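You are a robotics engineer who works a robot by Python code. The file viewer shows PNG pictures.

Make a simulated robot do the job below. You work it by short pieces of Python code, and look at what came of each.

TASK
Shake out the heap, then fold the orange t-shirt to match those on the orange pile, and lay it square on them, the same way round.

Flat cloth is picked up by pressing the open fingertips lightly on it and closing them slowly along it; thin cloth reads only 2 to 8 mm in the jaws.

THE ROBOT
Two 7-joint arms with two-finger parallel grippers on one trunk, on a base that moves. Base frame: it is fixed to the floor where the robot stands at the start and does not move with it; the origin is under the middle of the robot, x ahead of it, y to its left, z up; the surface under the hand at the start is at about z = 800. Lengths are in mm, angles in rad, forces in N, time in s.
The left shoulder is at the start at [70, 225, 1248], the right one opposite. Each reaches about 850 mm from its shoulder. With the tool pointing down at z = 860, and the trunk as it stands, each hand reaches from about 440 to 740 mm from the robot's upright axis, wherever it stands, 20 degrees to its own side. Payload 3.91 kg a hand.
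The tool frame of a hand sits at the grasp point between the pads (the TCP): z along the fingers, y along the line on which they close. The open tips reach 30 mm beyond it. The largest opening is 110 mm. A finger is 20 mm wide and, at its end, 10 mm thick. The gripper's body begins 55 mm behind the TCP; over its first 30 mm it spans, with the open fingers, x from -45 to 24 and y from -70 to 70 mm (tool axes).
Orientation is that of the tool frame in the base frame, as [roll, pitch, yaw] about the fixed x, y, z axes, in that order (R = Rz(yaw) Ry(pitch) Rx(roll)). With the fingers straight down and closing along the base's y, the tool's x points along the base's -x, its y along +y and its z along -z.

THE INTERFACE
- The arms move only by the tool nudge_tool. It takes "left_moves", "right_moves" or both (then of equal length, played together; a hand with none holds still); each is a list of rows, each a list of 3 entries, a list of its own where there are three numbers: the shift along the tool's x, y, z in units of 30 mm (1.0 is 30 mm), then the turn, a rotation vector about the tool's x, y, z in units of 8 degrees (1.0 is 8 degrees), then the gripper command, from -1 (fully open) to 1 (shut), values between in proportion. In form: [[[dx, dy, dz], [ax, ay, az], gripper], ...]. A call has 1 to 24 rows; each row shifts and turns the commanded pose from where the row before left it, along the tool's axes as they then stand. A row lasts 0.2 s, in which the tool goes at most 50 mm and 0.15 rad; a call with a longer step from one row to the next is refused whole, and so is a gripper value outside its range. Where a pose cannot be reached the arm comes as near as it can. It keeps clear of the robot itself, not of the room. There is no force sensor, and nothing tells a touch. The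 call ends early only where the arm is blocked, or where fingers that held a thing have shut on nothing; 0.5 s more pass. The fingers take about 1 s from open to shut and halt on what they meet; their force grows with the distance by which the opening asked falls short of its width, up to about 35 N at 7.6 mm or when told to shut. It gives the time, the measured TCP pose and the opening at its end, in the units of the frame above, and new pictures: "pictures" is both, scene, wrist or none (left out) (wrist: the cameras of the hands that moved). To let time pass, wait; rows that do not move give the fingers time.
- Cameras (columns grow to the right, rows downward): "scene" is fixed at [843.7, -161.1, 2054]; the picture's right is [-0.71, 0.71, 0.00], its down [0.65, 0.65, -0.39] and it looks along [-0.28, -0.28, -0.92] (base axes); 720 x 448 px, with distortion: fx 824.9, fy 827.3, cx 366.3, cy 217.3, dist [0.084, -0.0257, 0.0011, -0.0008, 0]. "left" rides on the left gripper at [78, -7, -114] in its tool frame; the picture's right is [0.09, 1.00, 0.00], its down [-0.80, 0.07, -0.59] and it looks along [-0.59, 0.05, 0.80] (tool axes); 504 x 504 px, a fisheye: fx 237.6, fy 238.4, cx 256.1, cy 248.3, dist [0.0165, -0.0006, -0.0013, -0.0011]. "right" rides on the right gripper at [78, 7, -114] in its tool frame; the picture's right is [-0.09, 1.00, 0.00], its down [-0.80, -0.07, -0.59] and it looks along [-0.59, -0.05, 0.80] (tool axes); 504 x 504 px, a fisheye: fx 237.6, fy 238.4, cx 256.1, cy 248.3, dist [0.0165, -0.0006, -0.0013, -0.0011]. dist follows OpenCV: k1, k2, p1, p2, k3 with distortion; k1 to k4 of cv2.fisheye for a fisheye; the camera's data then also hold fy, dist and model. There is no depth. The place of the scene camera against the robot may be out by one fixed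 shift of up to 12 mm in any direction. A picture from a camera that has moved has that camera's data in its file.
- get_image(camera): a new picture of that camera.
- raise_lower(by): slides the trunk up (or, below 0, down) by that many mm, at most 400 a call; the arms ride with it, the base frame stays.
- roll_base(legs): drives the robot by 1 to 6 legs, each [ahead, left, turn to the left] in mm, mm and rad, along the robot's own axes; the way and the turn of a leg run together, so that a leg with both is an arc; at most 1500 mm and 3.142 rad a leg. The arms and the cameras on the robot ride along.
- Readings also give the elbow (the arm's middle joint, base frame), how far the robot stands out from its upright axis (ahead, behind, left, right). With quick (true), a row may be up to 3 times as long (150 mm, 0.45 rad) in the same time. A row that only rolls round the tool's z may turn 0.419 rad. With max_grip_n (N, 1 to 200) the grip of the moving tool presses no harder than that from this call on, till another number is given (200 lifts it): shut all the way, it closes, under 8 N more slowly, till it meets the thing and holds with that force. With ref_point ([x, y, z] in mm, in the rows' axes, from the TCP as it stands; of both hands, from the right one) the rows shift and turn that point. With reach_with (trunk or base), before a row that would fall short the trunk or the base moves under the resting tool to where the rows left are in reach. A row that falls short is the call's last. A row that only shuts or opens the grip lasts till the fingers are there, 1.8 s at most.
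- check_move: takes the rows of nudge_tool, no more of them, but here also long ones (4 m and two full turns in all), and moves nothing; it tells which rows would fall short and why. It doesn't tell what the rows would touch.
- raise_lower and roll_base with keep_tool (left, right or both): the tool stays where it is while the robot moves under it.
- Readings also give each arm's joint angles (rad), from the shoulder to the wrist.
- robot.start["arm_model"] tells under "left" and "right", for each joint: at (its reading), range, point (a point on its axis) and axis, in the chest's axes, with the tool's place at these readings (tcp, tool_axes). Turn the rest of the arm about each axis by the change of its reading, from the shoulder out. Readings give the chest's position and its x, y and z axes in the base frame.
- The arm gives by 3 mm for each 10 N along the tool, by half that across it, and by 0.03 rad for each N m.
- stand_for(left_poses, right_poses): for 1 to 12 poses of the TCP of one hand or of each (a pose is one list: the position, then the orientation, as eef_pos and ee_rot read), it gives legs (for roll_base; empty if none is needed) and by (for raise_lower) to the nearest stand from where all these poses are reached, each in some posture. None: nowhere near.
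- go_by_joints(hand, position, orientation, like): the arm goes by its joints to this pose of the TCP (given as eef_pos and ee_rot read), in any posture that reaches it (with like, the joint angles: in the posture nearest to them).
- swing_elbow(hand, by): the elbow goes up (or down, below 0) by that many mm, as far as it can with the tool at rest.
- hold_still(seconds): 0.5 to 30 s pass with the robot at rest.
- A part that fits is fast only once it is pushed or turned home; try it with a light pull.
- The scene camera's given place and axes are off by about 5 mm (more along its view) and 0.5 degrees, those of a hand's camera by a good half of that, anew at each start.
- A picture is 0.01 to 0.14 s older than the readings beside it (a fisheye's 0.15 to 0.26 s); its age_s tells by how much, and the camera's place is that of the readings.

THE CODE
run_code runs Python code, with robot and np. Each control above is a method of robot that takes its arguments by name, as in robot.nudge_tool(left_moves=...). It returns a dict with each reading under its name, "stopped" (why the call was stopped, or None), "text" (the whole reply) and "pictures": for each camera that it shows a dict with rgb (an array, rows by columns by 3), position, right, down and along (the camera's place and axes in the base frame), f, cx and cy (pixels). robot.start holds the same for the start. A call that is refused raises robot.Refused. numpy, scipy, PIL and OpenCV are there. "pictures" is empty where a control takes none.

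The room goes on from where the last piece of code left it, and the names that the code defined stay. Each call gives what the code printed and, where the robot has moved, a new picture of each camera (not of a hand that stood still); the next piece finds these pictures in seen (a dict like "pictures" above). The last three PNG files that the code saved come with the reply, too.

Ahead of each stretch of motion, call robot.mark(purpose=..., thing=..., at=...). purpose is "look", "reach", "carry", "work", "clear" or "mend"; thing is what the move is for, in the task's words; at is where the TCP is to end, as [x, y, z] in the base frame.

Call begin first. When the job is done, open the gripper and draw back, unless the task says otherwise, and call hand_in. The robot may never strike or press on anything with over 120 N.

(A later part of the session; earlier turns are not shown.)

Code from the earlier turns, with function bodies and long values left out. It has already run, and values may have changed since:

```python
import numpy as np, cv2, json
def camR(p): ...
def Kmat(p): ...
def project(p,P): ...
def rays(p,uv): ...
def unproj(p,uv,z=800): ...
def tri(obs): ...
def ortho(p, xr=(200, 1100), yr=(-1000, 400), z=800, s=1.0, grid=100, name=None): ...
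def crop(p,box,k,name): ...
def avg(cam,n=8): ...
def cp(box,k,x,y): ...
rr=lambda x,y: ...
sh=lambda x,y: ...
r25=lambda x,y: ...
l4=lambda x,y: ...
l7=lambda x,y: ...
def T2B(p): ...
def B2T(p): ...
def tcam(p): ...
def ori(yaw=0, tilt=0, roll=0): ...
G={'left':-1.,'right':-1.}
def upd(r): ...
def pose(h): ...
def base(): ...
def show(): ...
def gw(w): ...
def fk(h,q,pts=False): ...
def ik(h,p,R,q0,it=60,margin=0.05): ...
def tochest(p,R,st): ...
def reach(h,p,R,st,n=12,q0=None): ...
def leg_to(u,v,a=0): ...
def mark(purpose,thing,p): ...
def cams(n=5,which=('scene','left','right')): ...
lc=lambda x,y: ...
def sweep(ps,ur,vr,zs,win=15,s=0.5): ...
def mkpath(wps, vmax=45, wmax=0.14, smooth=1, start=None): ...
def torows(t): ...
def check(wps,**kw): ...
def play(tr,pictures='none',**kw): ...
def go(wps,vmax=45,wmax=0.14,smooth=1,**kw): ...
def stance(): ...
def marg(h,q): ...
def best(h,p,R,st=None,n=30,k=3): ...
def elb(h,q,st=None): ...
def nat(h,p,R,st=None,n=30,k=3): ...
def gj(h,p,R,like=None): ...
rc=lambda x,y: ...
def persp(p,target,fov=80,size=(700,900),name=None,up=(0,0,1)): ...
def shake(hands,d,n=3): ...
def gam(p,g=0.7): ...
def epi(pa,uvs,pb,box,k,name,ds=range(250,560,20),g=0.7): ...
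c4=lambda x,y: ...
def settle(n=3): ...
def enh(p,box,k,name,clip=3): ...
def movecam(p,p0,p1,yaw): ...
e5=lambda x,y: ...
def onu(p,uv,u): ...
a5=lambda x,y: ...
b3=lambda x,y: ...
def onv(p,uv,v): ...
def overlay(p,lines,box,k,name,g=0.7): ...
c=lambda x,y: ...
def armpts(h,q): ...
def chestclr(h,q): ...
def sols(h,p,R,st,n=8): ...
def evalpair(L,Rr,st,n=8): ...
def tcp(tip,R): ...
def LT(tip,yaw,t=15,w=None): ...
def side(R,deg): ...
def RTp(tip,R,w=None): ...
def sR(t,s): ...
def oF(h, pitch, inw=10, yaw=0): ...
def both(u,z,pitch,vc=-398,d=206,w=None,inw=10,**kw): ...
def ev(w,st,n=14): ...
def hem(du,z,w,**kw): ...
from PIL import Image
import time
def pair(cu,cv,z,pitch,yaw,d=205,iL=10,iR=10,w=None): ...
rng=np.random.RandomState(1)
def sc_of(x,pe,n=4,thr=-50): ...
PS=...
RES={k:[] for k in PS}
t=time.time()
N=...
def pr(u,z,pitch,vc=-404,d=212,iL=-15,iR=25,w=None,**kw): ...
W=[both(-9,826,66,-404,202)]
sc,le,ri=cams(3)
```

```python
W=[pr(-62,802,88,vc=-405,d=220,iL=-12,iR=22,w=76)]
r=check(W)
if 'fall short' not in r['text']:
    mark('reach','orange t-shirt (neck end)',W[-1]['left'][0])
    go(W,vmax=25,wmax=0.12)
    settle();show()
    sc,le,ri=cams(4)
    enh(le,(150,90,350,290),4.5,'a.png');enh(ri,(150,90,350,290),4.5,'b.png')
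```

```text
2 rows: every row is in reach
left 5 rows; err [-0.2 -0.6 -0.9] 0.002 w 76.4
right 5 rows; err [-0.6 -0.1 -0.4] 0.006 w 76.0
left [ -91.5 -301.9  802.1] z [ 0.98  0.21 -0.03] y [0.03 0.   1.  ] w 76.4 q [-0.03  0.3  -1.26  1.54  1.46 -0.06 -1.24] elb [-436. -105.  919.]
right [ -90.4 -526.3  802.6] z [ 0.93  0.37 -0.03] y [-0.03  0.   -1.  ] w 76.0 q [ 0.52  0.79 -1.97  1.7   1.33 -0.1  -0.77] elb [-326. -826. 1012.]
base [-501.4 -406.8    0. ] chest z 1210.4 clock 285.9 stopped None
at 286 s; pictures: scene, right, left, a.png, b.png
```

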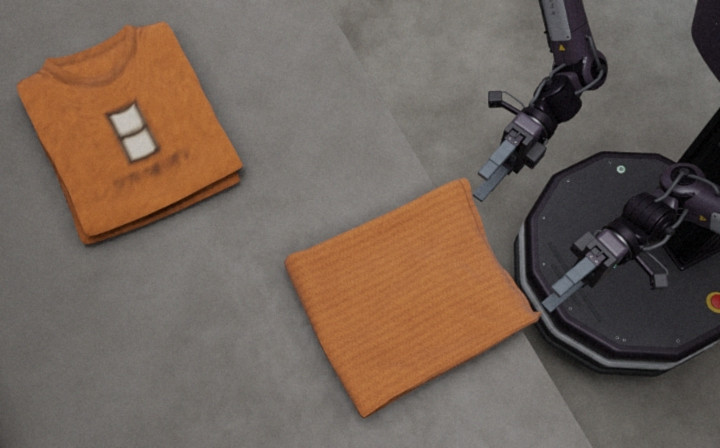

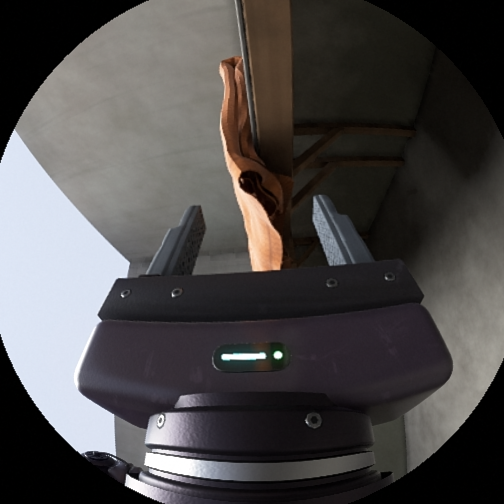

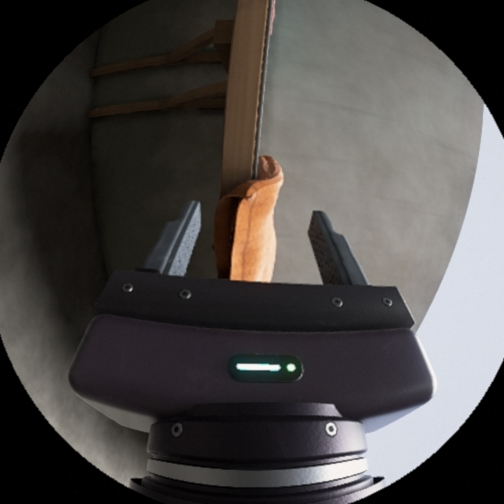

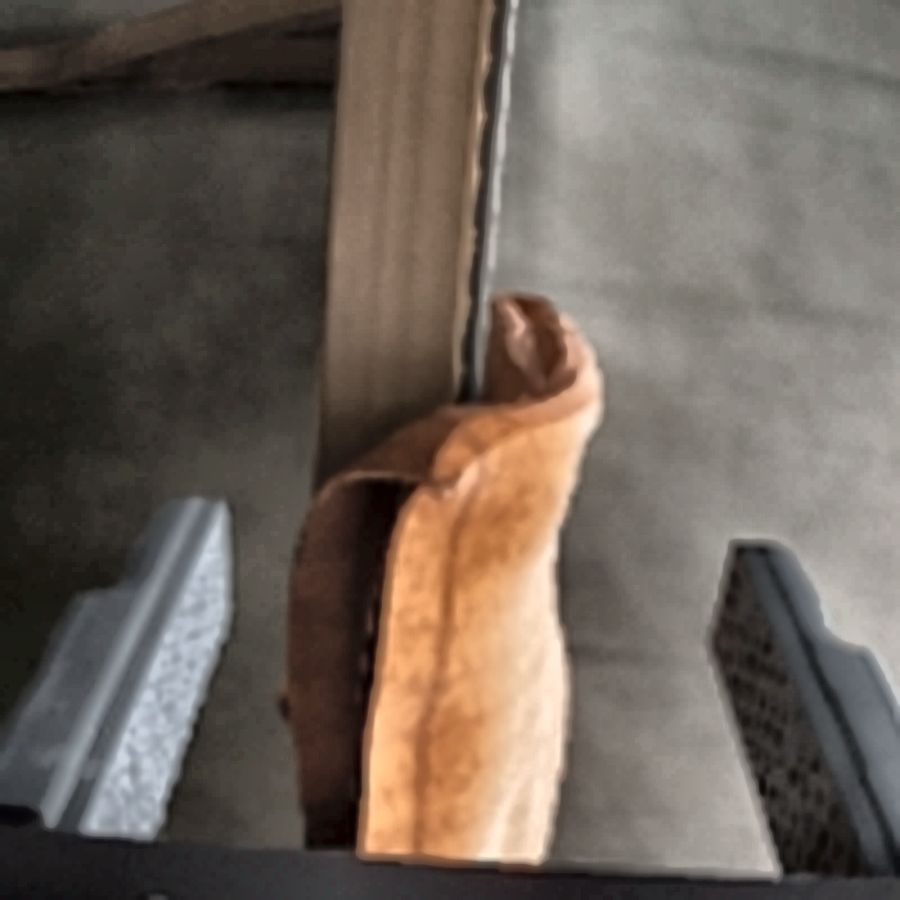

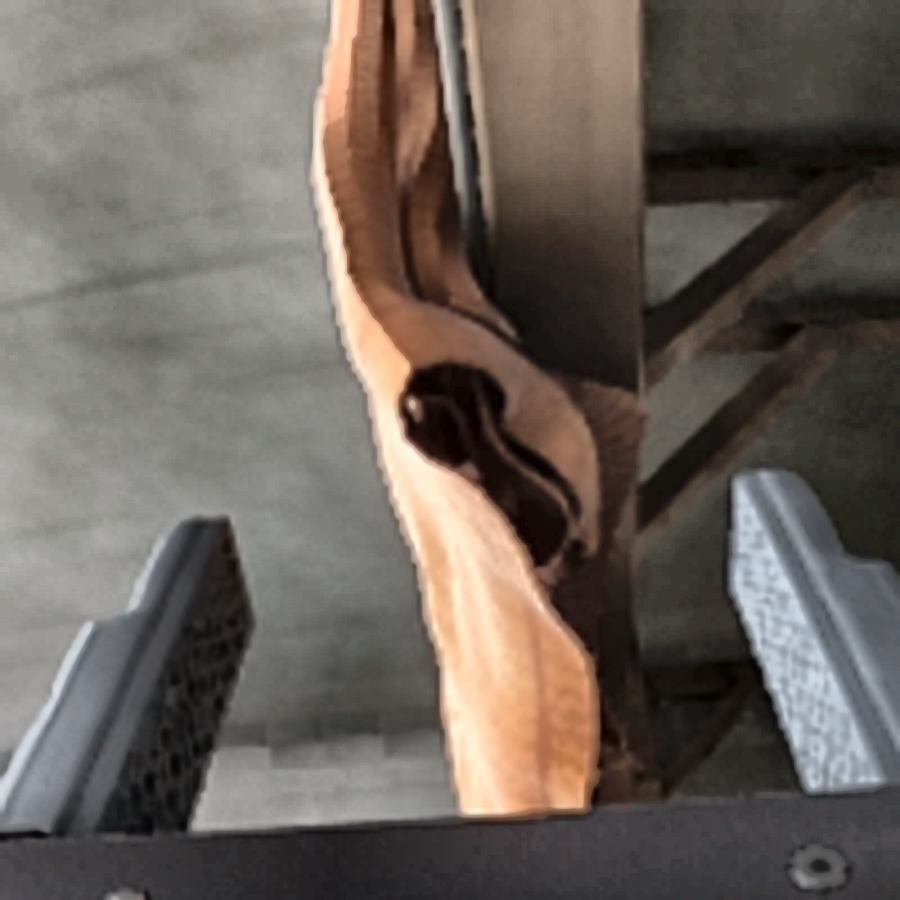

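```python
for nm,p,pts in (('L',le,[(290,650),(345,478),(365,760),(415,490),(322,400),(470,380),(600,380)]),('R',ri,[(640,410),(598,470),(570,380),(410,410),(545,580),(597,680),(640,200),(470,200)])):
    for (x,y) in pts:
        px=(150+x/4.5,90+y/4.5)
        print(nm,(x,y),[np.round(onu(p,px,u)) for u in (2,-15,-30)])
persp(le,(-10,-330,800),fov=70,size=(600,900),name='a.png');persp(ri,(-10,-490,800),fov=70,size=(600,900),name='b.png')
```

```text
L (290, 650) [array([[   2., -337.,  761.]]), array([[ -15., -330.,  764.]]), array([[ -30., -324.,  766.]])]
L (345, 478) [array([[   2., -297.,  771.]]), array([[ -15., -293.,  774.]]), array([[ -30., -290.,  775.]])]
L (365, 760) [array([[   2., -363.,  779.]]), array([[ -15., -354.,  780.]]), array([[ -30., -346.,  782.]])]
L (415, 490) [array([[   2., -299.,  786.]]), array([[ -15., -295.,  787.]]), array([[ -30., -291.,  788.]])]
L (322, 400) [array([[   2., -281.,  766.]]), array([[ -15., -278.,  768.]]), array([[ -30., -276.,  771.]])]
L (470, 380) [array([[   2., -275.,  796.]]), array([[ -15., -272.,  796.]]), array([[ -30., -271.,  796.]])]
L (600, 380) [array([[   2., -272.,  822.]]), array([[ -15., -270.,  821.]]), array([[ -30., -268.,  819.]])]
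R (640, 410) [array([[   2., -484.,  765.]]), array([[ -15., -500.,  768.]]), array([[ -30., -514.,  771.]])]
R (598, 470) [array([[   2., -467.,  774.]]), array([[ -15., -484.,  776.]]), array([[ -30., -500.,  778.]])]
R (570, 380) [array([[   2., -494.,  780.]]), array([[ -15., -509.,  781.]]), array([[ -30., -522.,  783.]])]
R (410, 410) [array([[   2., -490.,  813.]]), array([[ -15., -506.,  812.]]), array([[ -30., -519.,  810.]])]
R (545, 580) [array([[   2., -429.,  787.]]), array([[ -15., -450.,  788.]]), array([[ -30., -469.,  789.]])]
R (597, 680) [array([[   2., -380.,  774.]]), array([[ -15., -407.,  776.]]), array([[ -30., -430.,  778.]])]
R (640, 200) [array([[   2., -536.,  766.]]), array([[ -15., -547.,  769.]]), array([[ -30., -556.,  772.]])]
R (470, 200) [array([[   2., -539.,  796.]]), array([[ -15., -550.,  796.]]), array([[ -30., -559.,  796.]])]
at 286 s; pictures: a.png, b.png
```

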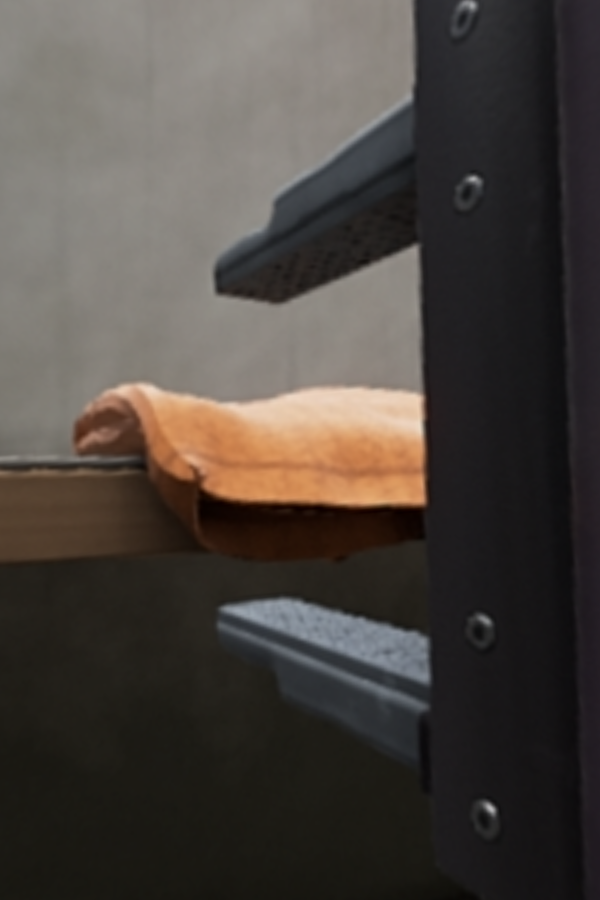

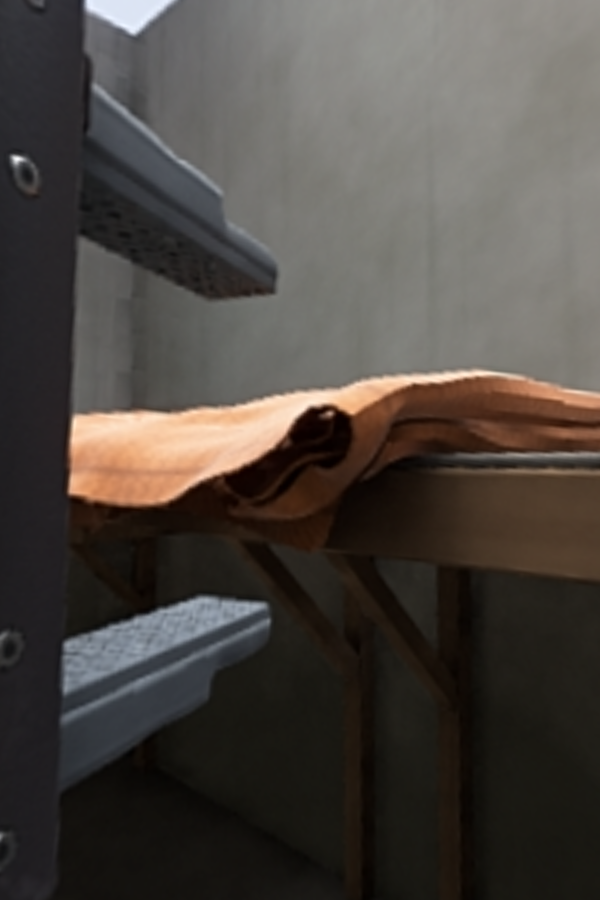

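```python
def pq(uL,uR,z,pitch,vL=-308,vR=-505,iL=-14,iR=24,w=None,**kw):
    o={'left':RTp(np.array([uL,vL,z]),oF('left',pitch,iL),w),'right':RTp(np.array([uR,vR,z]),oF('right',pitch,iR),w)};o.update(kw);return o
W=[pq(-45,-47,796,90,vL=-310,vR=-515,w=92,n=2),pq(-3.5,-5.5,796,90,w=92,v=16),pq(-3.5,-5.5,826,90,w=56,n=4)]
r=check(W)
if 'fall short' not in r['text']:
    mark('reach','orange t-shirt (neck end)',W[-1]['left'][0])
    go(W,vmax=25,smooth=0)
    settle();show()
    sc,le,ri=cams(4)
    persp(le,(-15,-308,808),fov=55,size=(800,800),name='a.png');persp(ri,(-15,-505,808),fov=55,size=(800,800),name='b.png')
    ortho(sc,(-150,400),(-650,-150),z=818,s=1.8,grid=50,name='o1.png')
```

```text
9 rows: every row is in reach
left 9 rows; err [ 0.1 -0.5  0.3] 0.005 w 56.2
right 9 rows; err [ 0.6 -0.7 -0.3] 0.008 w 56.2
left [ -32.6 -315.8  826.3] z [0.97 0.24 0.  ] y [-0.   -0.01  1.  ] w 56.2 q [-0.1   0.13 -0.95  1.52  1.21  0.08 -1.38] elb [-449. -155.  911.]
right [ -32.3 -517.9  825.7] z [ 0.91  0.41 -0.01] y [-0.01 -0.   -1.  ] w 56.2 q [ 0.56  0.81 -1.81  1.7   1.13 -0.1  -0.73] elb [-317. -831. 1022.]
base [-501.4 -406.8    0. ] chest z 1210.6 clock 288.2 stopped None
at 288 s; pictures: scene, right, left, a.png, b.png, o1.png
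```

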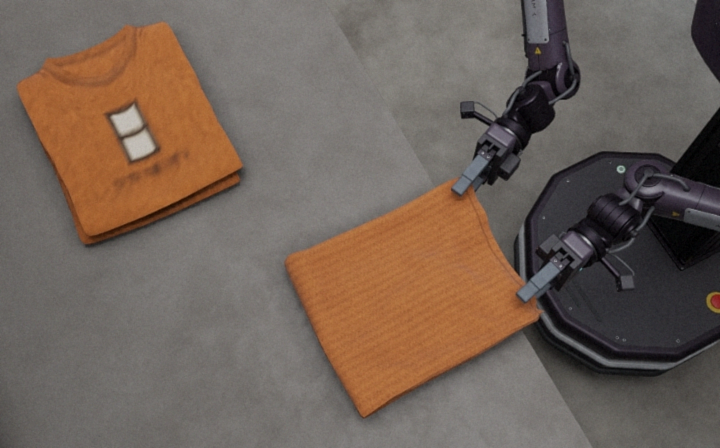

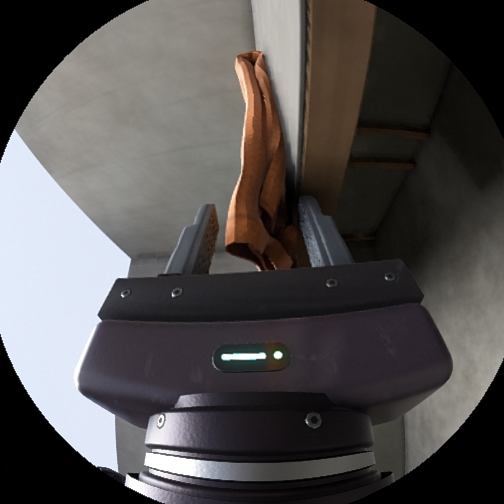

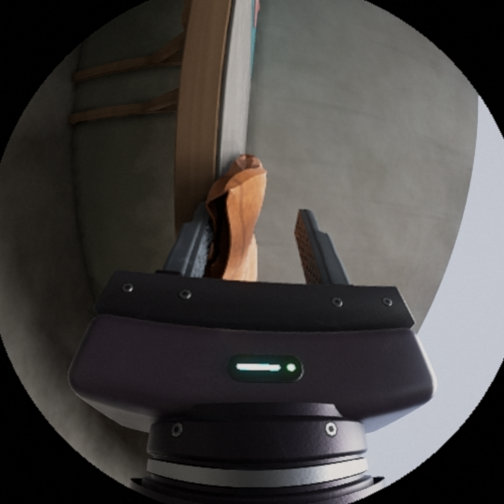

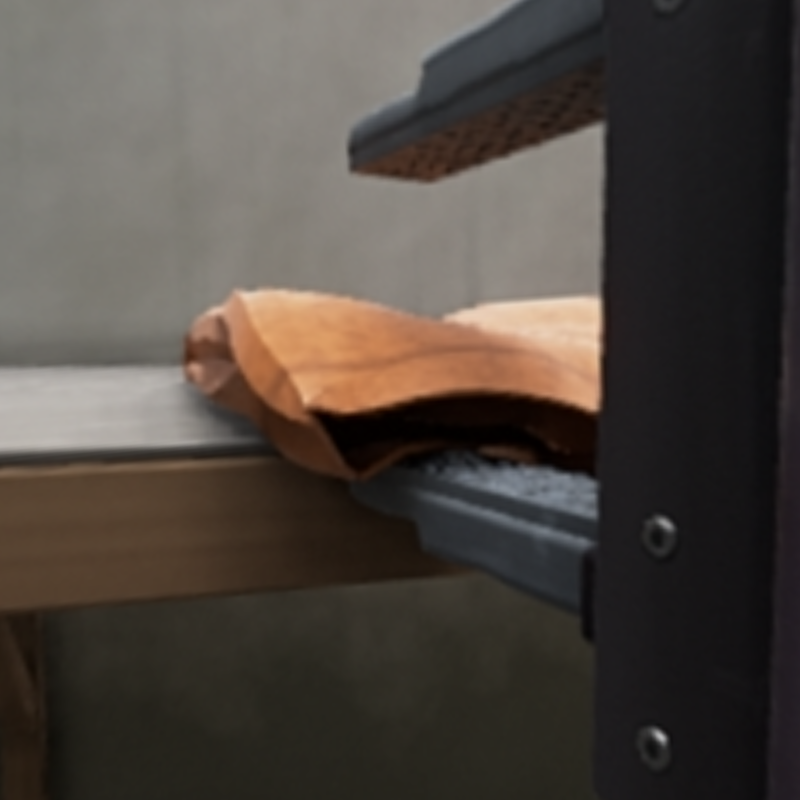

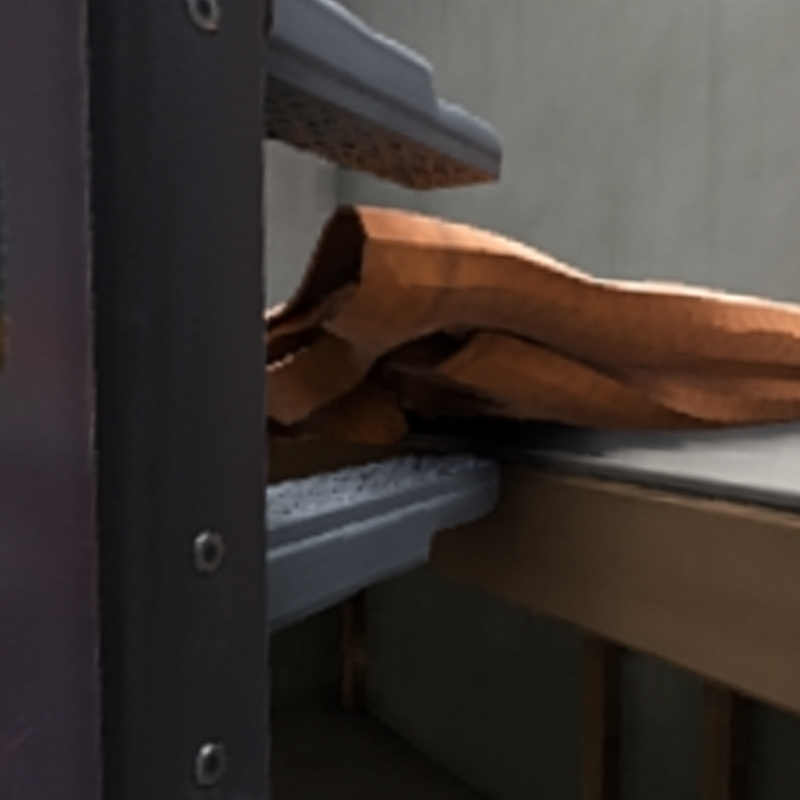

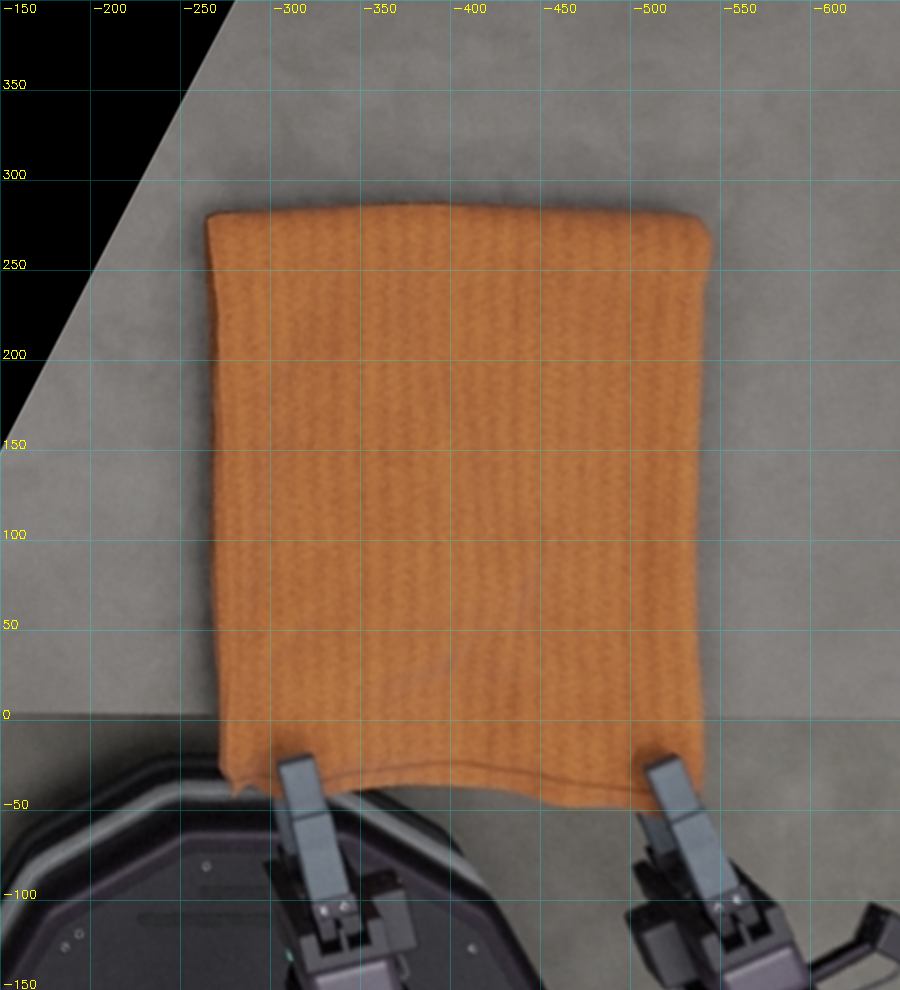

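```python
sc,le,ri=cams(10)
def gcrop(p,box,k,name,g=0.5):
    a=np.clip(p['rgb'],0,255)[box[1]:box[3],box[0]:box[2]]/255.
    Image.fromarray((a**g*255).astype(np.uint8)).resize(((box[2]-box[0])*k,(box[3]-box[1])*k),Image.BICUBIC).save(name)
gcrop(le,(170,160,290,290),8,'a.png');gcrop(ri,(215,160,335,280),8,'b.png')
```

```text
at 288 s; pictures: a.png, b.png
```

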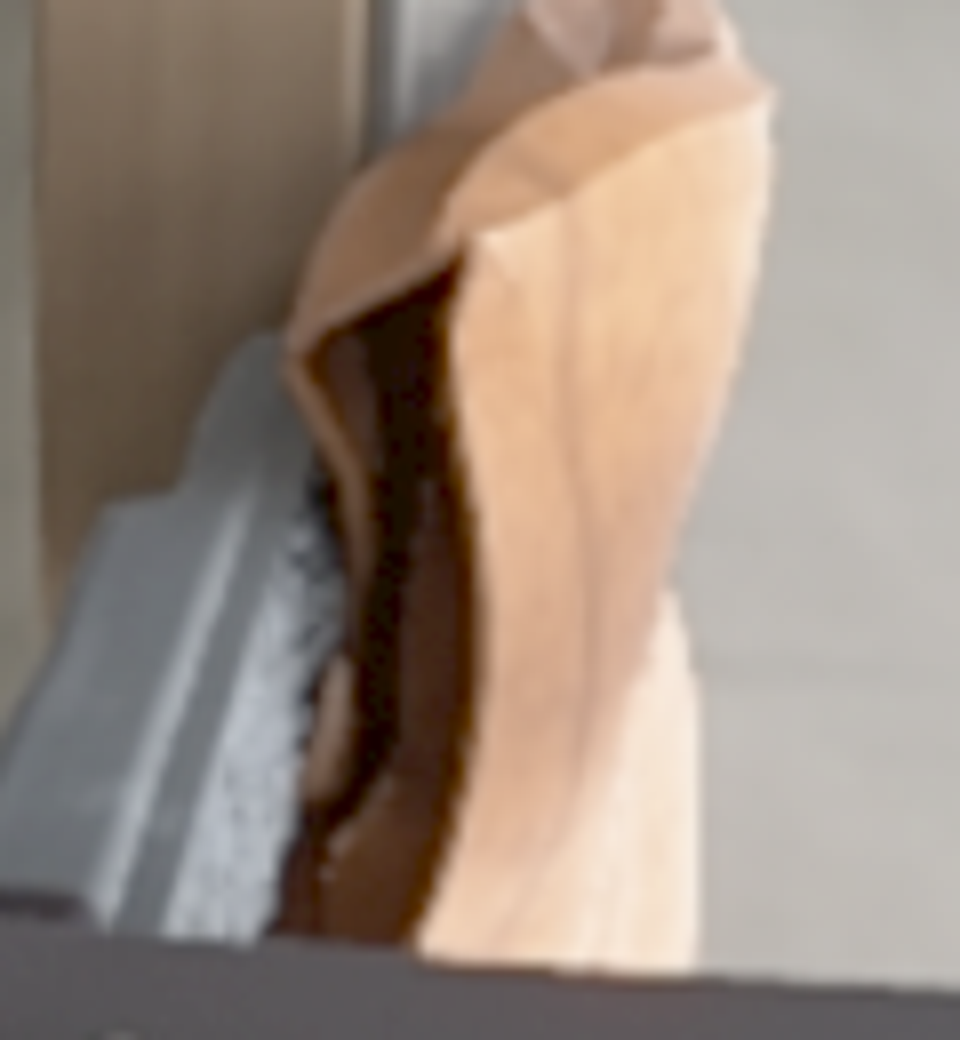

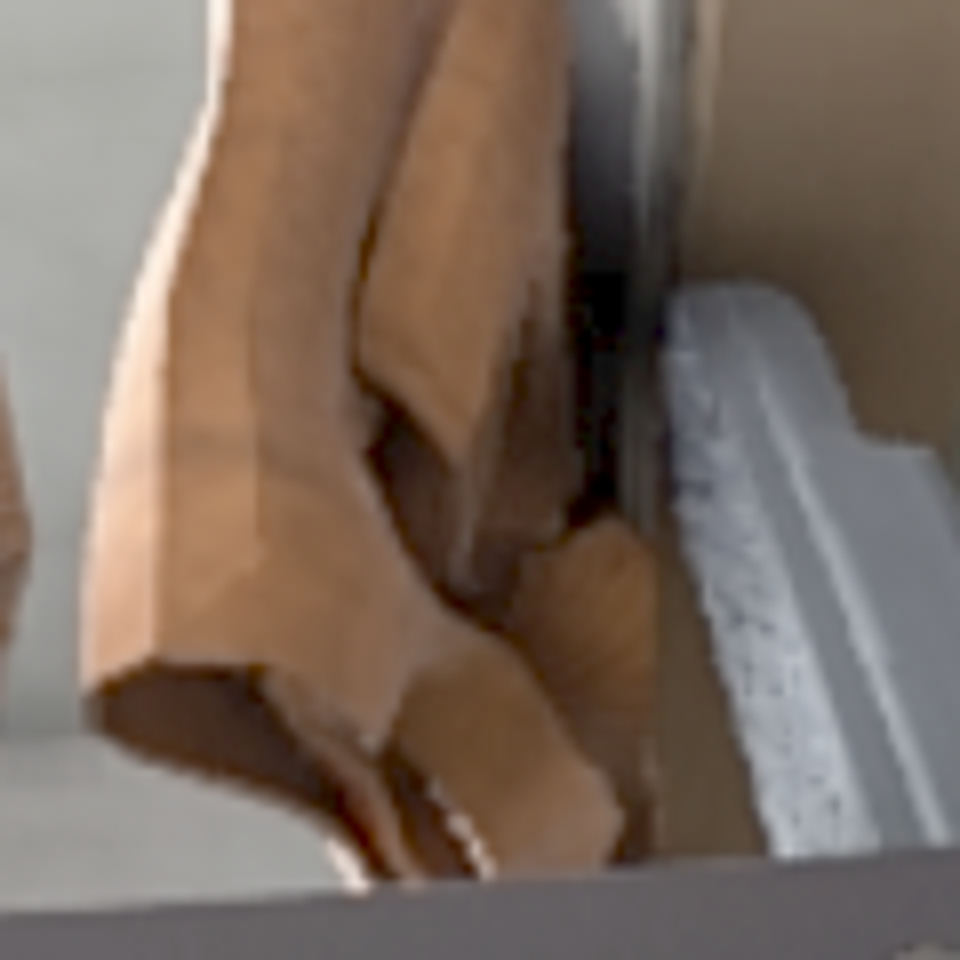

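```python
for nm,(x,y) in dict(shcorner=(465,570),shtop=(360,360),sh_mid=(470,450),collar_a=(620,515),collar_b=(655,560),collar_c=(650,800),hemtop=(90,700),hemlow=(615,830),fingertip=(672,295)).items():
    px=(215+x/8-0.5,160+y/8-0.5)
    print(nm,[np.round(onv(ri,px,v))[0] for v in (-533,-515,-500,-480,-460)])
print(ri['position'])
for nm,(x,y) in dict(bit_top=(335,660),bit_bot=(320,800),flapcorner=(290,360),tip=(275,335),corner=(475,235)).items():
    px=(170+x/8-0.5,160+y/8-0.5)
    print(nm,[np.round(onv(le,px,v))[0] for v in (-280,-298,-315,-330,-350)])
print(le['position'])
```

```text
shcorner [array([ -36., -533.,  816.]), array([ -24., -515.,  815.]), array([ -14., -500.,  814.]), array([  -0., -480.,  814.]), array([  13., -460.,  813.])]
shtop [array([ -17., -533.,  821.]), array([  -2., -515.,  822.]), array([  10., -500.,  822.]), array([  27., -480.,  823.]), array([  44., -460.,  823.])]
sh_mid [array([ -26., -533.,  814.]), array([ -12., -515.,  814.]), array([  -1., -500.,  813.]), array([  14., -480.,  812.]), array([  29., -460.,  811.])]
collar_a [array([ -32., -533.,  805.]), array([ -20., -515.,  803.]), array([  -9., -500.,  801.]), array([   5., -480.,  798.]), array([  19., -460.,  795.])]
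collar_b [array([ -36., -533.,  803.]), array([ -24., -515.,  800.]), array([ -14., -500.,  798.]), array([  -1., -480.,  795.]), array([  12., -460.,  792.])]
collar_c [array([ -53., -533.,  806.]), array([ -44., -515.,  803.]), array([ -37., -500.,  802.]), array([ -27., -480.,  799.]), array([ -17., -460.,  796.])]
hemtop [array([ -43., -533.,  840.]), array([ -33., -515.,  843.]), array([ -24., -500.,  847.]), array([ -12., -480.,  851.]), array([   0., -460.,  855.])]
hemlow [array([ -55., -533.,  808.]), array([ -46., -515.,  806.]), array([ -39., -500.,  805.]), array([ -30., -480.,  802.]), array([ -20., -460.,  800.])]
fingertip [array([ -14., -533.,  799.]), array([   2., -515.,  795.]), array([  16., -500.,  792.]), array([  33., -480.,  788.]), array([  51., -460.,  785.])]
[-103.7  -634.86  818.8 ]
bit_top [array([-128., -280.,  814.]), array([ -82., -298.,  807.]), array([ -40., -315.,  801.]), array([  -2., -330.,  795.]), array([  48., -350.,  787.])]
bit_bot [array([-134., -280.,  815.]), array([ -97., -298.,  809.]), array([ -62., -315.,  803.]), array([ -31., -330.,  798.]), array([  10., -350.,  792.])]
flapcorner [array([-102., -280.,  808.]), array([ -22., -298.,  794.]), array([  53., -315.,  781.]), array([ 119., -330.,  769.]), array([ 208., -350.,  753.])]
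tip [array([ -98., -280.,  807.]), array([ -14., -298.,  791.]), array([  66., -315.,  776.]), array([ 137., -330.,  763.]), array([ 231., -350.,  746.])]
corner [array([ -73., -280.,  812.]), array([  45., -298.,  802.]), array([ 156., -315.,  793.]), array([ 254., -330.,  785.]), array([ 385., -350.,  775.])]
[-161.59 -266.52  818.9 ]
at 288 s; pictures: none, as the robot has not moved
```

```python
mark('reach','orange t-shirt (neck end)',pq(-3.5,-7,818,90,vR=-515)['right'][0])
go([pq(-3.5,-7,820,90,vR=-515,w=42,n=3)],smooth=0)
settle()
sc,le,ri=cams(6)
persp(le,(-15,-308,808),fov=55,size=(800,800),name='a.png');persp(ri,(-15,-505,808),fov=55,size=(800,800),name='b.png')
```

```text
left 3 rows; err [0.2 0.8 0.4] 0.005 w 42.2
right 3 rows; err [-0.2  1.   0.4] 0.006 w 42.2
at 290 s; pictures: scene, right, left, a.png, b.png
```

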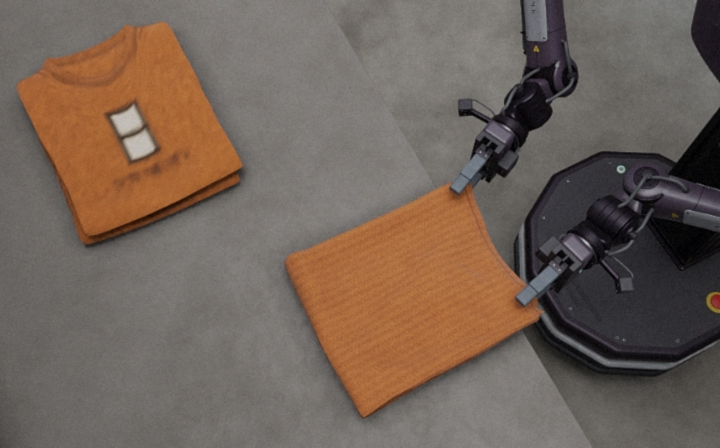

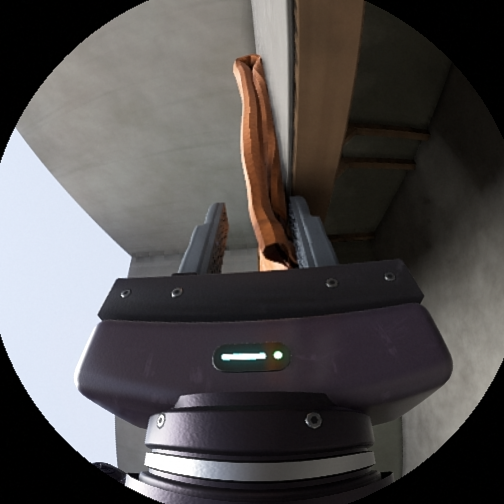

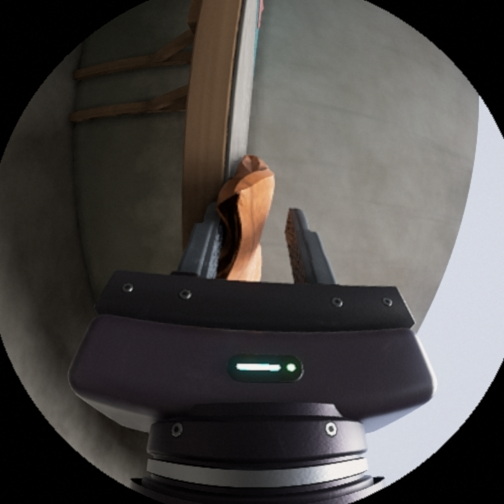

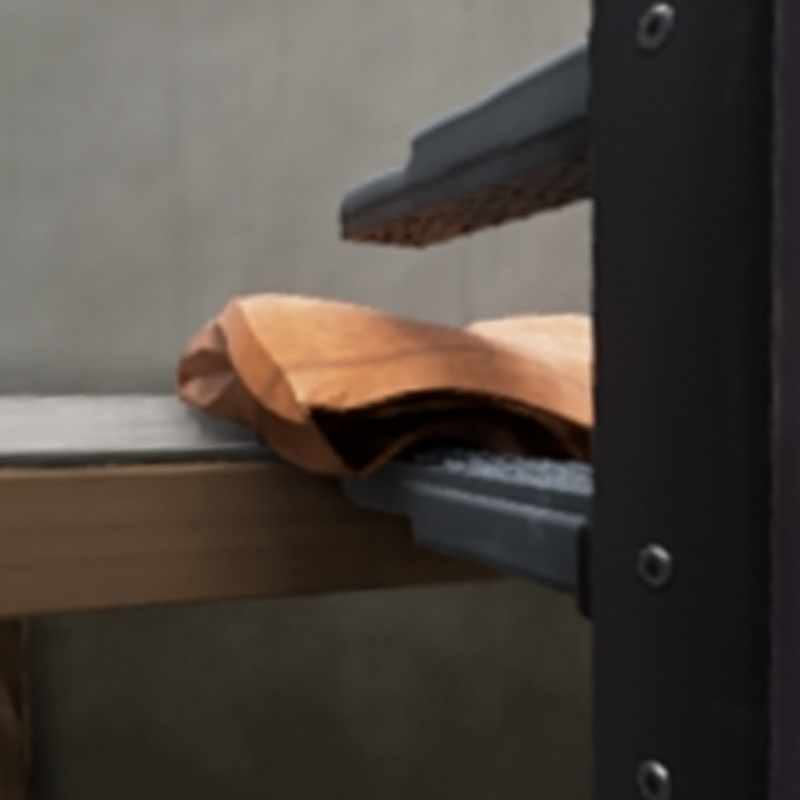

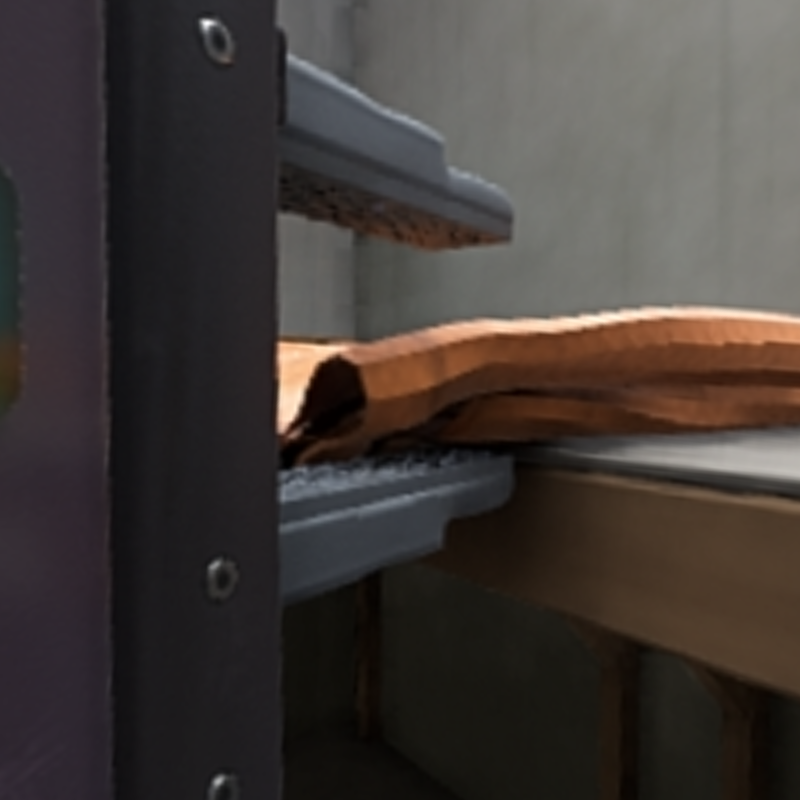

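```python
go([pq(-3.5,-7,817,90,vR=-515,w=22,n=1),pq(-3.5,-7,813,90,vR=-515,w=0,n=2),pq(-3.5,-7,813,90,vR=-515,w=0,n=2)],smooth=0)
print(G)
settle();show()
sc,le,ri=cams(6)
persp(le,(-15,-308,808),fov=55,size=(800,800),name='a.png');persp(ri,(-15,-505,808),fov=55,size=(800,800),name='b.png')
```

```text
left 5 rows; err [ 0.5  0.3 -0.2] 0.004 w 6.5
right 5 rows; err [ 0.4  0.2 -0.7] 0.011 w 6.1
{'left': 1.0, 'right': 1.0}
left [ -32.1 -315.   812.8] z [0.97 0.24 0.  ] y [-0.  0.  1.] w 6.5 q [-0.1   0.11 -0.94  1.47  1.2   0.11 -1.34] elb [-448. -159.  911.]
right [ -34.  -527.   812.3] z [0.91 0.41 0.01] y [ 0.01  0.01 -1.  ] w 6.1 q [ 0.53  0.8  -1.81  1.63  1.16 -0.05 -0.7 ] elb [-320. -828. 1016.]
base [-501.4 -406.8    0. ] chest z 1210.6 clock 291.9 stopped None
at 292 s; pictures: scene, right, left, a.png, b.png
```

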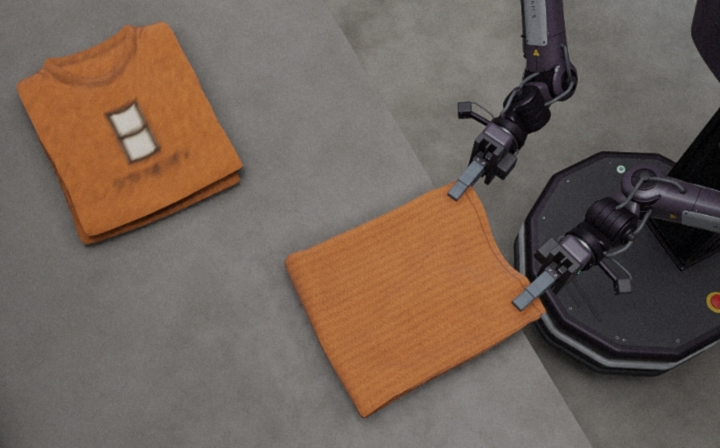

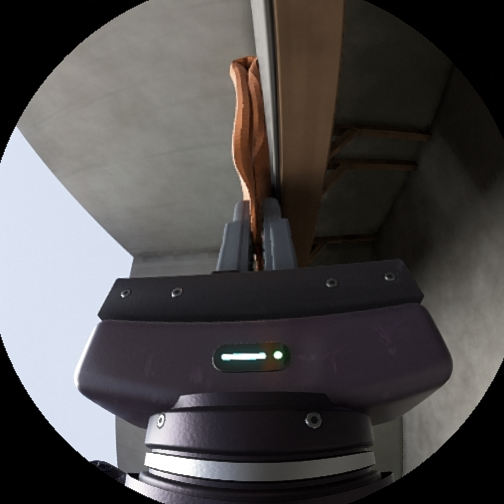

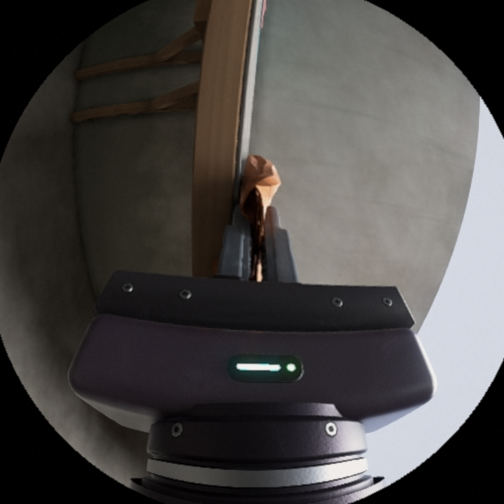

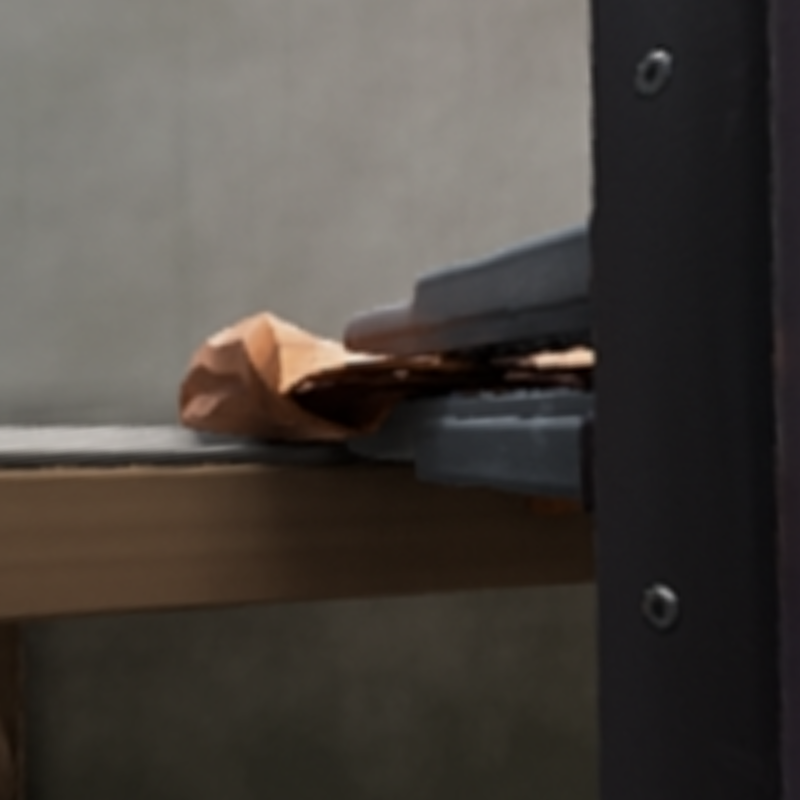

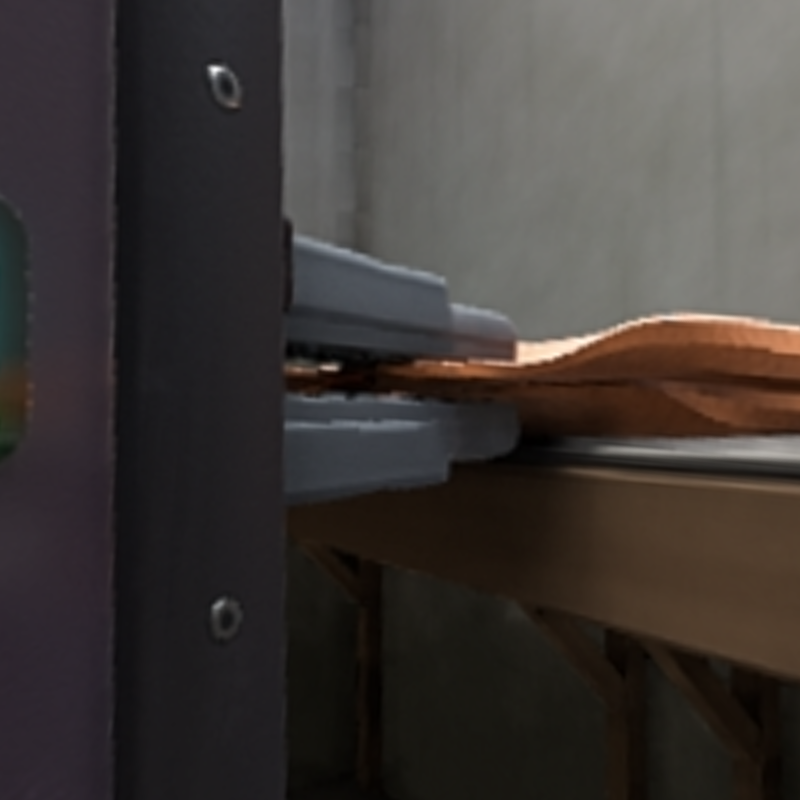

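```python
def ps(cu,cv,z,pitch,yaw=0,w=None,iL=-14,iR=24,sp=0,**kw):
    a=np.radians(yaw); lat=np.array([-np.sin(a),np.cos(a),0.])
    out={}
    for h,s,i,back in (('left',96+sp/2,iL,0),('right',-111-sp/2,iR,3.5)):
        R=oF(h,pitch,i,yaw); fw=oF(h,pitch,0,yaw)[:,2]
        out[h]=RTp(np.array([cu,cv,z])+s*lat-back*fw,R,w)
    out.update(kw);return out
print(ps(-3.3,-404,813,90)['left'][0],ps(-3.3,-404,813,90)['right'][0])
YW=-88.75
def opt(poses,x0,sig,T=35,n=3):
    def f(x):
        if x[0]>-75 or x[3]>1480: return -99
        o=[]
        for p in poses:
            s=ev(p,tuple(x),n=n)[0]
            if s<-50:return -99
            o.append(s)
        return min(o)
    x=np.array(x0,float);fx=f(x);t=time.time();hist=[(fx,x)]
    while time.time()-t<T:
        y=x+rng.randn(4)*sig;fy=f(y);hist.append((fy,y))
        if fy>fx-3 and fy>-50:x,fx=y,fy
    for a,b in sorted(hist,key=lambda a:-a[0])[:6]:print(round(a,1),np.round(b))
A=[ps(406,-700,1185,10,YW),ps(406,-760,1105,5,YW),ps(409,-880,1010,-5,YW)]
B=[ps(409,-880,1010,-5,YW),ps(412,-995,868,-30,YW),ps(412,-1050,915,-25,YW)]
opt(A,(-100,-520,-40,1440),[25,40,6,25]);print();opt(B,(-120,-920,-28,1380),[25,40,6,25])
```

```text
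[ -32.41 -315.26  813.  ] [ -34.21 -527.2   813.  ]
25.1 [-102. -529.  -39. 1324.]
21.6 [-109. -569.  -45. 1337.]
20.8 [-111. -531.  -48. 1318.]
20.6 [-138. -518.  -42. 1329.]
20.0 [-108. -579.  -39. 1342.]
19.9 [ -93. -576.  -34. 1300.]

23.0 [ -78. -813.  -54. 1426.]
22.1 [ -75. -822.  -52. 1441.]
20.2 [ -80. -869.  -45. 1419.]
19.5 [ -78. -834.  -49. 1443.]
17.6 [ -94. -857.  -41. 1391.]
15.6 [ -87. -815.  -56. 1435.]
at 292 s; pictures: none, as the robot has not moved
```

```python
def armbest(h,w,st,n=16):
    a=sols(h,*w[h][:2],st,n)
    if not a:return None
    q=max(a,key=lambda q:min(chestclr(h,q),marg(h,q).min()*150))
    return q
def rep(w,st,n=16):
    s=''
    for h in('left','right'):
        q=armbest(h,w,st,n)
        s+=(h[0]+' none  ' if q is None else f"{h[0]} {np.round(q,2)} m{marg(h,q).min():.2f}@{marg(h,q).argmin()+1} c{chestclr(h,q):.0f}  ")
    return s
for st in ((-105,-480,-45,1400),(-105,-550,-42,1340)):
    print(st)
    for v,z,p in ((-700,1170,40),(-700,1170,15),(-760,1105,20),(-760,1105,0),(-880,1010,10),(-880,1010,-5)):
        print(' ',v,z,p,rep(ps(406,v,z,p,YW),st))
for st in ((-85,-830,-50,1420),(-100,-900,-35,1380),(-90,-780,-45,1380)):
    print(st)
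    for v,z,p in ((-880,1010,0),(-880,1010,-15),(-995,868,-15),(-995,868,-30),(-1050,915,-25)):
        print(' ',v,z,p,rep(ps(410,v,z,p,YW),st))
```

```text
(-105, -480, -45, 1400)
  -700 1170 40 l [ 1.32  1.32 -1.32  1.93 -0.88 -0.19 -0.16] m0.58@4 c206  r none  
  -700 1170 15 l [ 2.14  0.85 -2.21  1.72 -1.08  0.07  0.11] m0.36@3 c167  r [ 1.89 -0.06 -1.71  1.75 -1.34 -0.2   2.53] m0.12@5 c72  
  -760 1105 20 l [ 1.82  0.78 -2.02  1.57 -0.96 -0.08  0.07] m0.50@5 c163  r [ 1.83 -0.02 -1.91  1.73 -1.2  -0.34  2.44] m0.27@5 c80  
  -760 1105 0 l [ 1.86  0.41 -2.16  1.23 -1.23  0.16  0.05] m0.24@5 c126  r [ 1.82  0.21 -1.92  1.76 -0.92 -0.09  2.32] m0.55@5 c101  
  -880 1010 10 l [ 0.96  0.09 -0.41  0.71 -0.85 -1.22 -1.23] m0.50@2 c77  r [ 1.53  0.33 -1.92  1.53 -0.87 -0.33  1.87] m0.60@5 c117  
  -880 1010 -5 l [ 1.26 -0.12 -0.45  0.11 -0.45 -1.27 -1.65] m0.07@4 c74  r [ 1.45  0.42 -1.8   1.43 -0.85 -0.06  1.77] m0.61@5 c124  
(-105, -550, -42, 1340)
  -700 1170 40 l [ 1.88  1.45 -1.73  2.02 -0.96 -0.01 -0.13] m0.49@4 c212  r none  
  -700 1170 15 l [ 2.37  0.96 -2.27  1.83 -1.18  0.17  0.03] m0.28@5 c176  r [ 2.22 -0.2  -1.71  1.75 -1.27  0.09  2.75] m0.20@5 c45  
  -760 1105 20 l [ 2.06  0.9  -2.13  1.75 -1.02  0.01  0.07] m0.44@3 c172  r [ 2.05 -0.15 -1.84  1.79 -1.27 -0.13  2.68] m0.19@5 c57  
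  -760 1105 0 l [ 2.11  0.51 -2.27  1.49 -1.22  0.25  0.07] m0.25@5 c130  r [ 2.01  0.12 -1.86  1.86 -0.99 -0.    2.59] m0.41@7 c84  
  -880 1010 10 l [ 1.76  0.31 -2.16  1.13 -1.    0.13  0.09] m0.41@3 c118  r [ 1.76  0.27 -1.98  1.75 -0.97 -0.28  2.23] m0.50@5 c109  
  -880 1010 -5 l [ 1.68 -0.05 -2.34  0.62 -1.24  0.43 -0.1 ] m0.23@3 c85  r [ 1.7   0.42 -1.93  1.71 -0.84 -0.06  2.12] m0.62@5 c124  
(-85, -830, -50, 1420)
  -880 1010 0 l [ 1.74  1.33 -2.2   1.89 -1.08 -0.34 -0.16] m0.37@3 c207  r [ 0.95 -0.31 -1.58  1.42 -1.24 -0.89  2.15] m0.09@2 c30  
  -880 1010 -15 l [ 1.77  1.01 -2.29  1.74 -1.27 -0.23  0.01] m0.19@5 c185  r [ 0.99 -0.14 -1.58  1.52 -1.02 -0.62  2.07] m0.26@2 c45  
  -995 868 -15 l [ 1.3   0.48 -2.18  1.02 -1.08 -0.11 -0.04] m0.39@3 c131  r [ 1.03 -0.01 -1.92  1.23 -0.57 -0.27  1.8 ] m0.39@2 c60  
  -995 868 -30 l [ 1.08  0.04 -2.21  0.21 -1.33  0.07 -0.36] m0.13@5 c72  r [ 1.05  0.02 -1.99  1.14 -0.44  0.1   1.87] m0.42@2 c65  
  -1050 915 -25 l [ 1.3   0.07 -2.43  0.52 -1.27  0.29 -0.13] m0.13@3 c89  r [ 1.11  0.15 -1.83  1.28 -0.63  0.    1.79] m0.56@2 c84  
(-100, -900, -35, 1380)
  -880 1010 0 l [ 1.86  1.1  -2.22  1.82 -1.1  -0.2  -0.26] m0.35@3 c191  r [ 1.14 -0.35 -1.59  1.44 -1.42 -0.79  2.61] m0.05@2 c45  
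  -880 1010 -15 l [ 1.88  0.78 -2.33  1.69 -1.25 -0.11 -0.11] m0.22@5 c164  r [ 1.01 -0.13 -1.47  1.6  -1.2  -0.75  2.39] m0.27@5 c49  
  -995 868 -15 l [ 1.4   0.32 -2.2   1.03 -1.12 -0.1  -0.15] m0.35@5 c118  r [ 0.95  0.19 -1.72  1.5  -0.66 -0.55  1.93] m0.59@2 c76  
  -995 868 -30 l [ 0.59  0.21 -0.55  0.94 -0.46 -1.68 -1.8 ] m0.32@6 c64  r [ 0.99  0.28 -1.8   1.48 -0.48 -0.22  1.96] m0.68@2 c89  
  -1050 915 -25 l [ 1.38 -0.09 -2.45  0.55 -1.31  0.28 -0.23] m0.12@3 c78  r [ 1.17  0.39 -1.82  1.63 -0.58 -0.23  2.06] m0.74@3 c112  
(-90, -780, -45, 1380)
  -880 1010 0 l [ 1.85  1.   -2.22  1.78 -1.13 -0.18 -0.01] m0.33@5 c183  r [ 1.41 -0.18 -1.75  1.63 -1.17 -0.51  2.49] m0.22@2 c70  
  -880 1010 -15 l [ 1.85  0.69 -2.32  1.6  -1.29 -0.02  0.06] m0.18@5 c155  r [ 1.23  0.04 -1.61  1.68 -1.03 -0.45  2.26] m0.43@5 c80  
  -995 868 -15 l [ 1.36  0.18 -2.25  0.75 -1.15  0.08 -0.08] m0.31@3 c103  r [ 1.14  0.2  -1.88  1.4  -0.61 -0.24  1.86] m0.60@2 c90  
  -995 868 -30 l [ 1.05  0.   -0.77  0.1  -0.88 -1.31 -1.26] m0.06@4 c71  r [ 1.07  0.26 -1.79  1.29 -0.59  0.06  1.79] m0.66@2 c92  
  -1050 915 -25 l [ 0.9   0.05 -0.48  0.54 -0.56 -1.63 -1.59] m0.38@6 c65  r [ 1.17  0.36 -1.73  1.39 -0.71  0.03  1.79] m0.76@2 c109
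at 292 s; pictures: none, as the robot has not moved
```

```python
W=[ps(-3,-404,835,86),ps(18,-404,905,62),ps(50,-404,975,34)]
r=check(W)
if 'fall short' not in r['text']:
    mark('carry','folded orange t-shirt',W[-1]['left'][0])
    go(W,vmax=24,wmax=0.12)
    show()
    sc,le,ri=cams(4)
    Image.fromarray(np.hstack([np.clip(le['rgb'],0,255),np.clip(ri['rgb'],0,255)]).astype(np.uint8)).resize((1764,882),Image.LANCZOS).save('hands.png')
```

```text
5 rows: left hand would fall short: row 4, 5 (row 4: the arm would meet the robot's body; short by 34.0 mm and 0.175 rad; another posture of the arm reaches the last pose; with reach_with the robot looks for a place from which the rows are in reach)
at 292 s; pictures: scene
```

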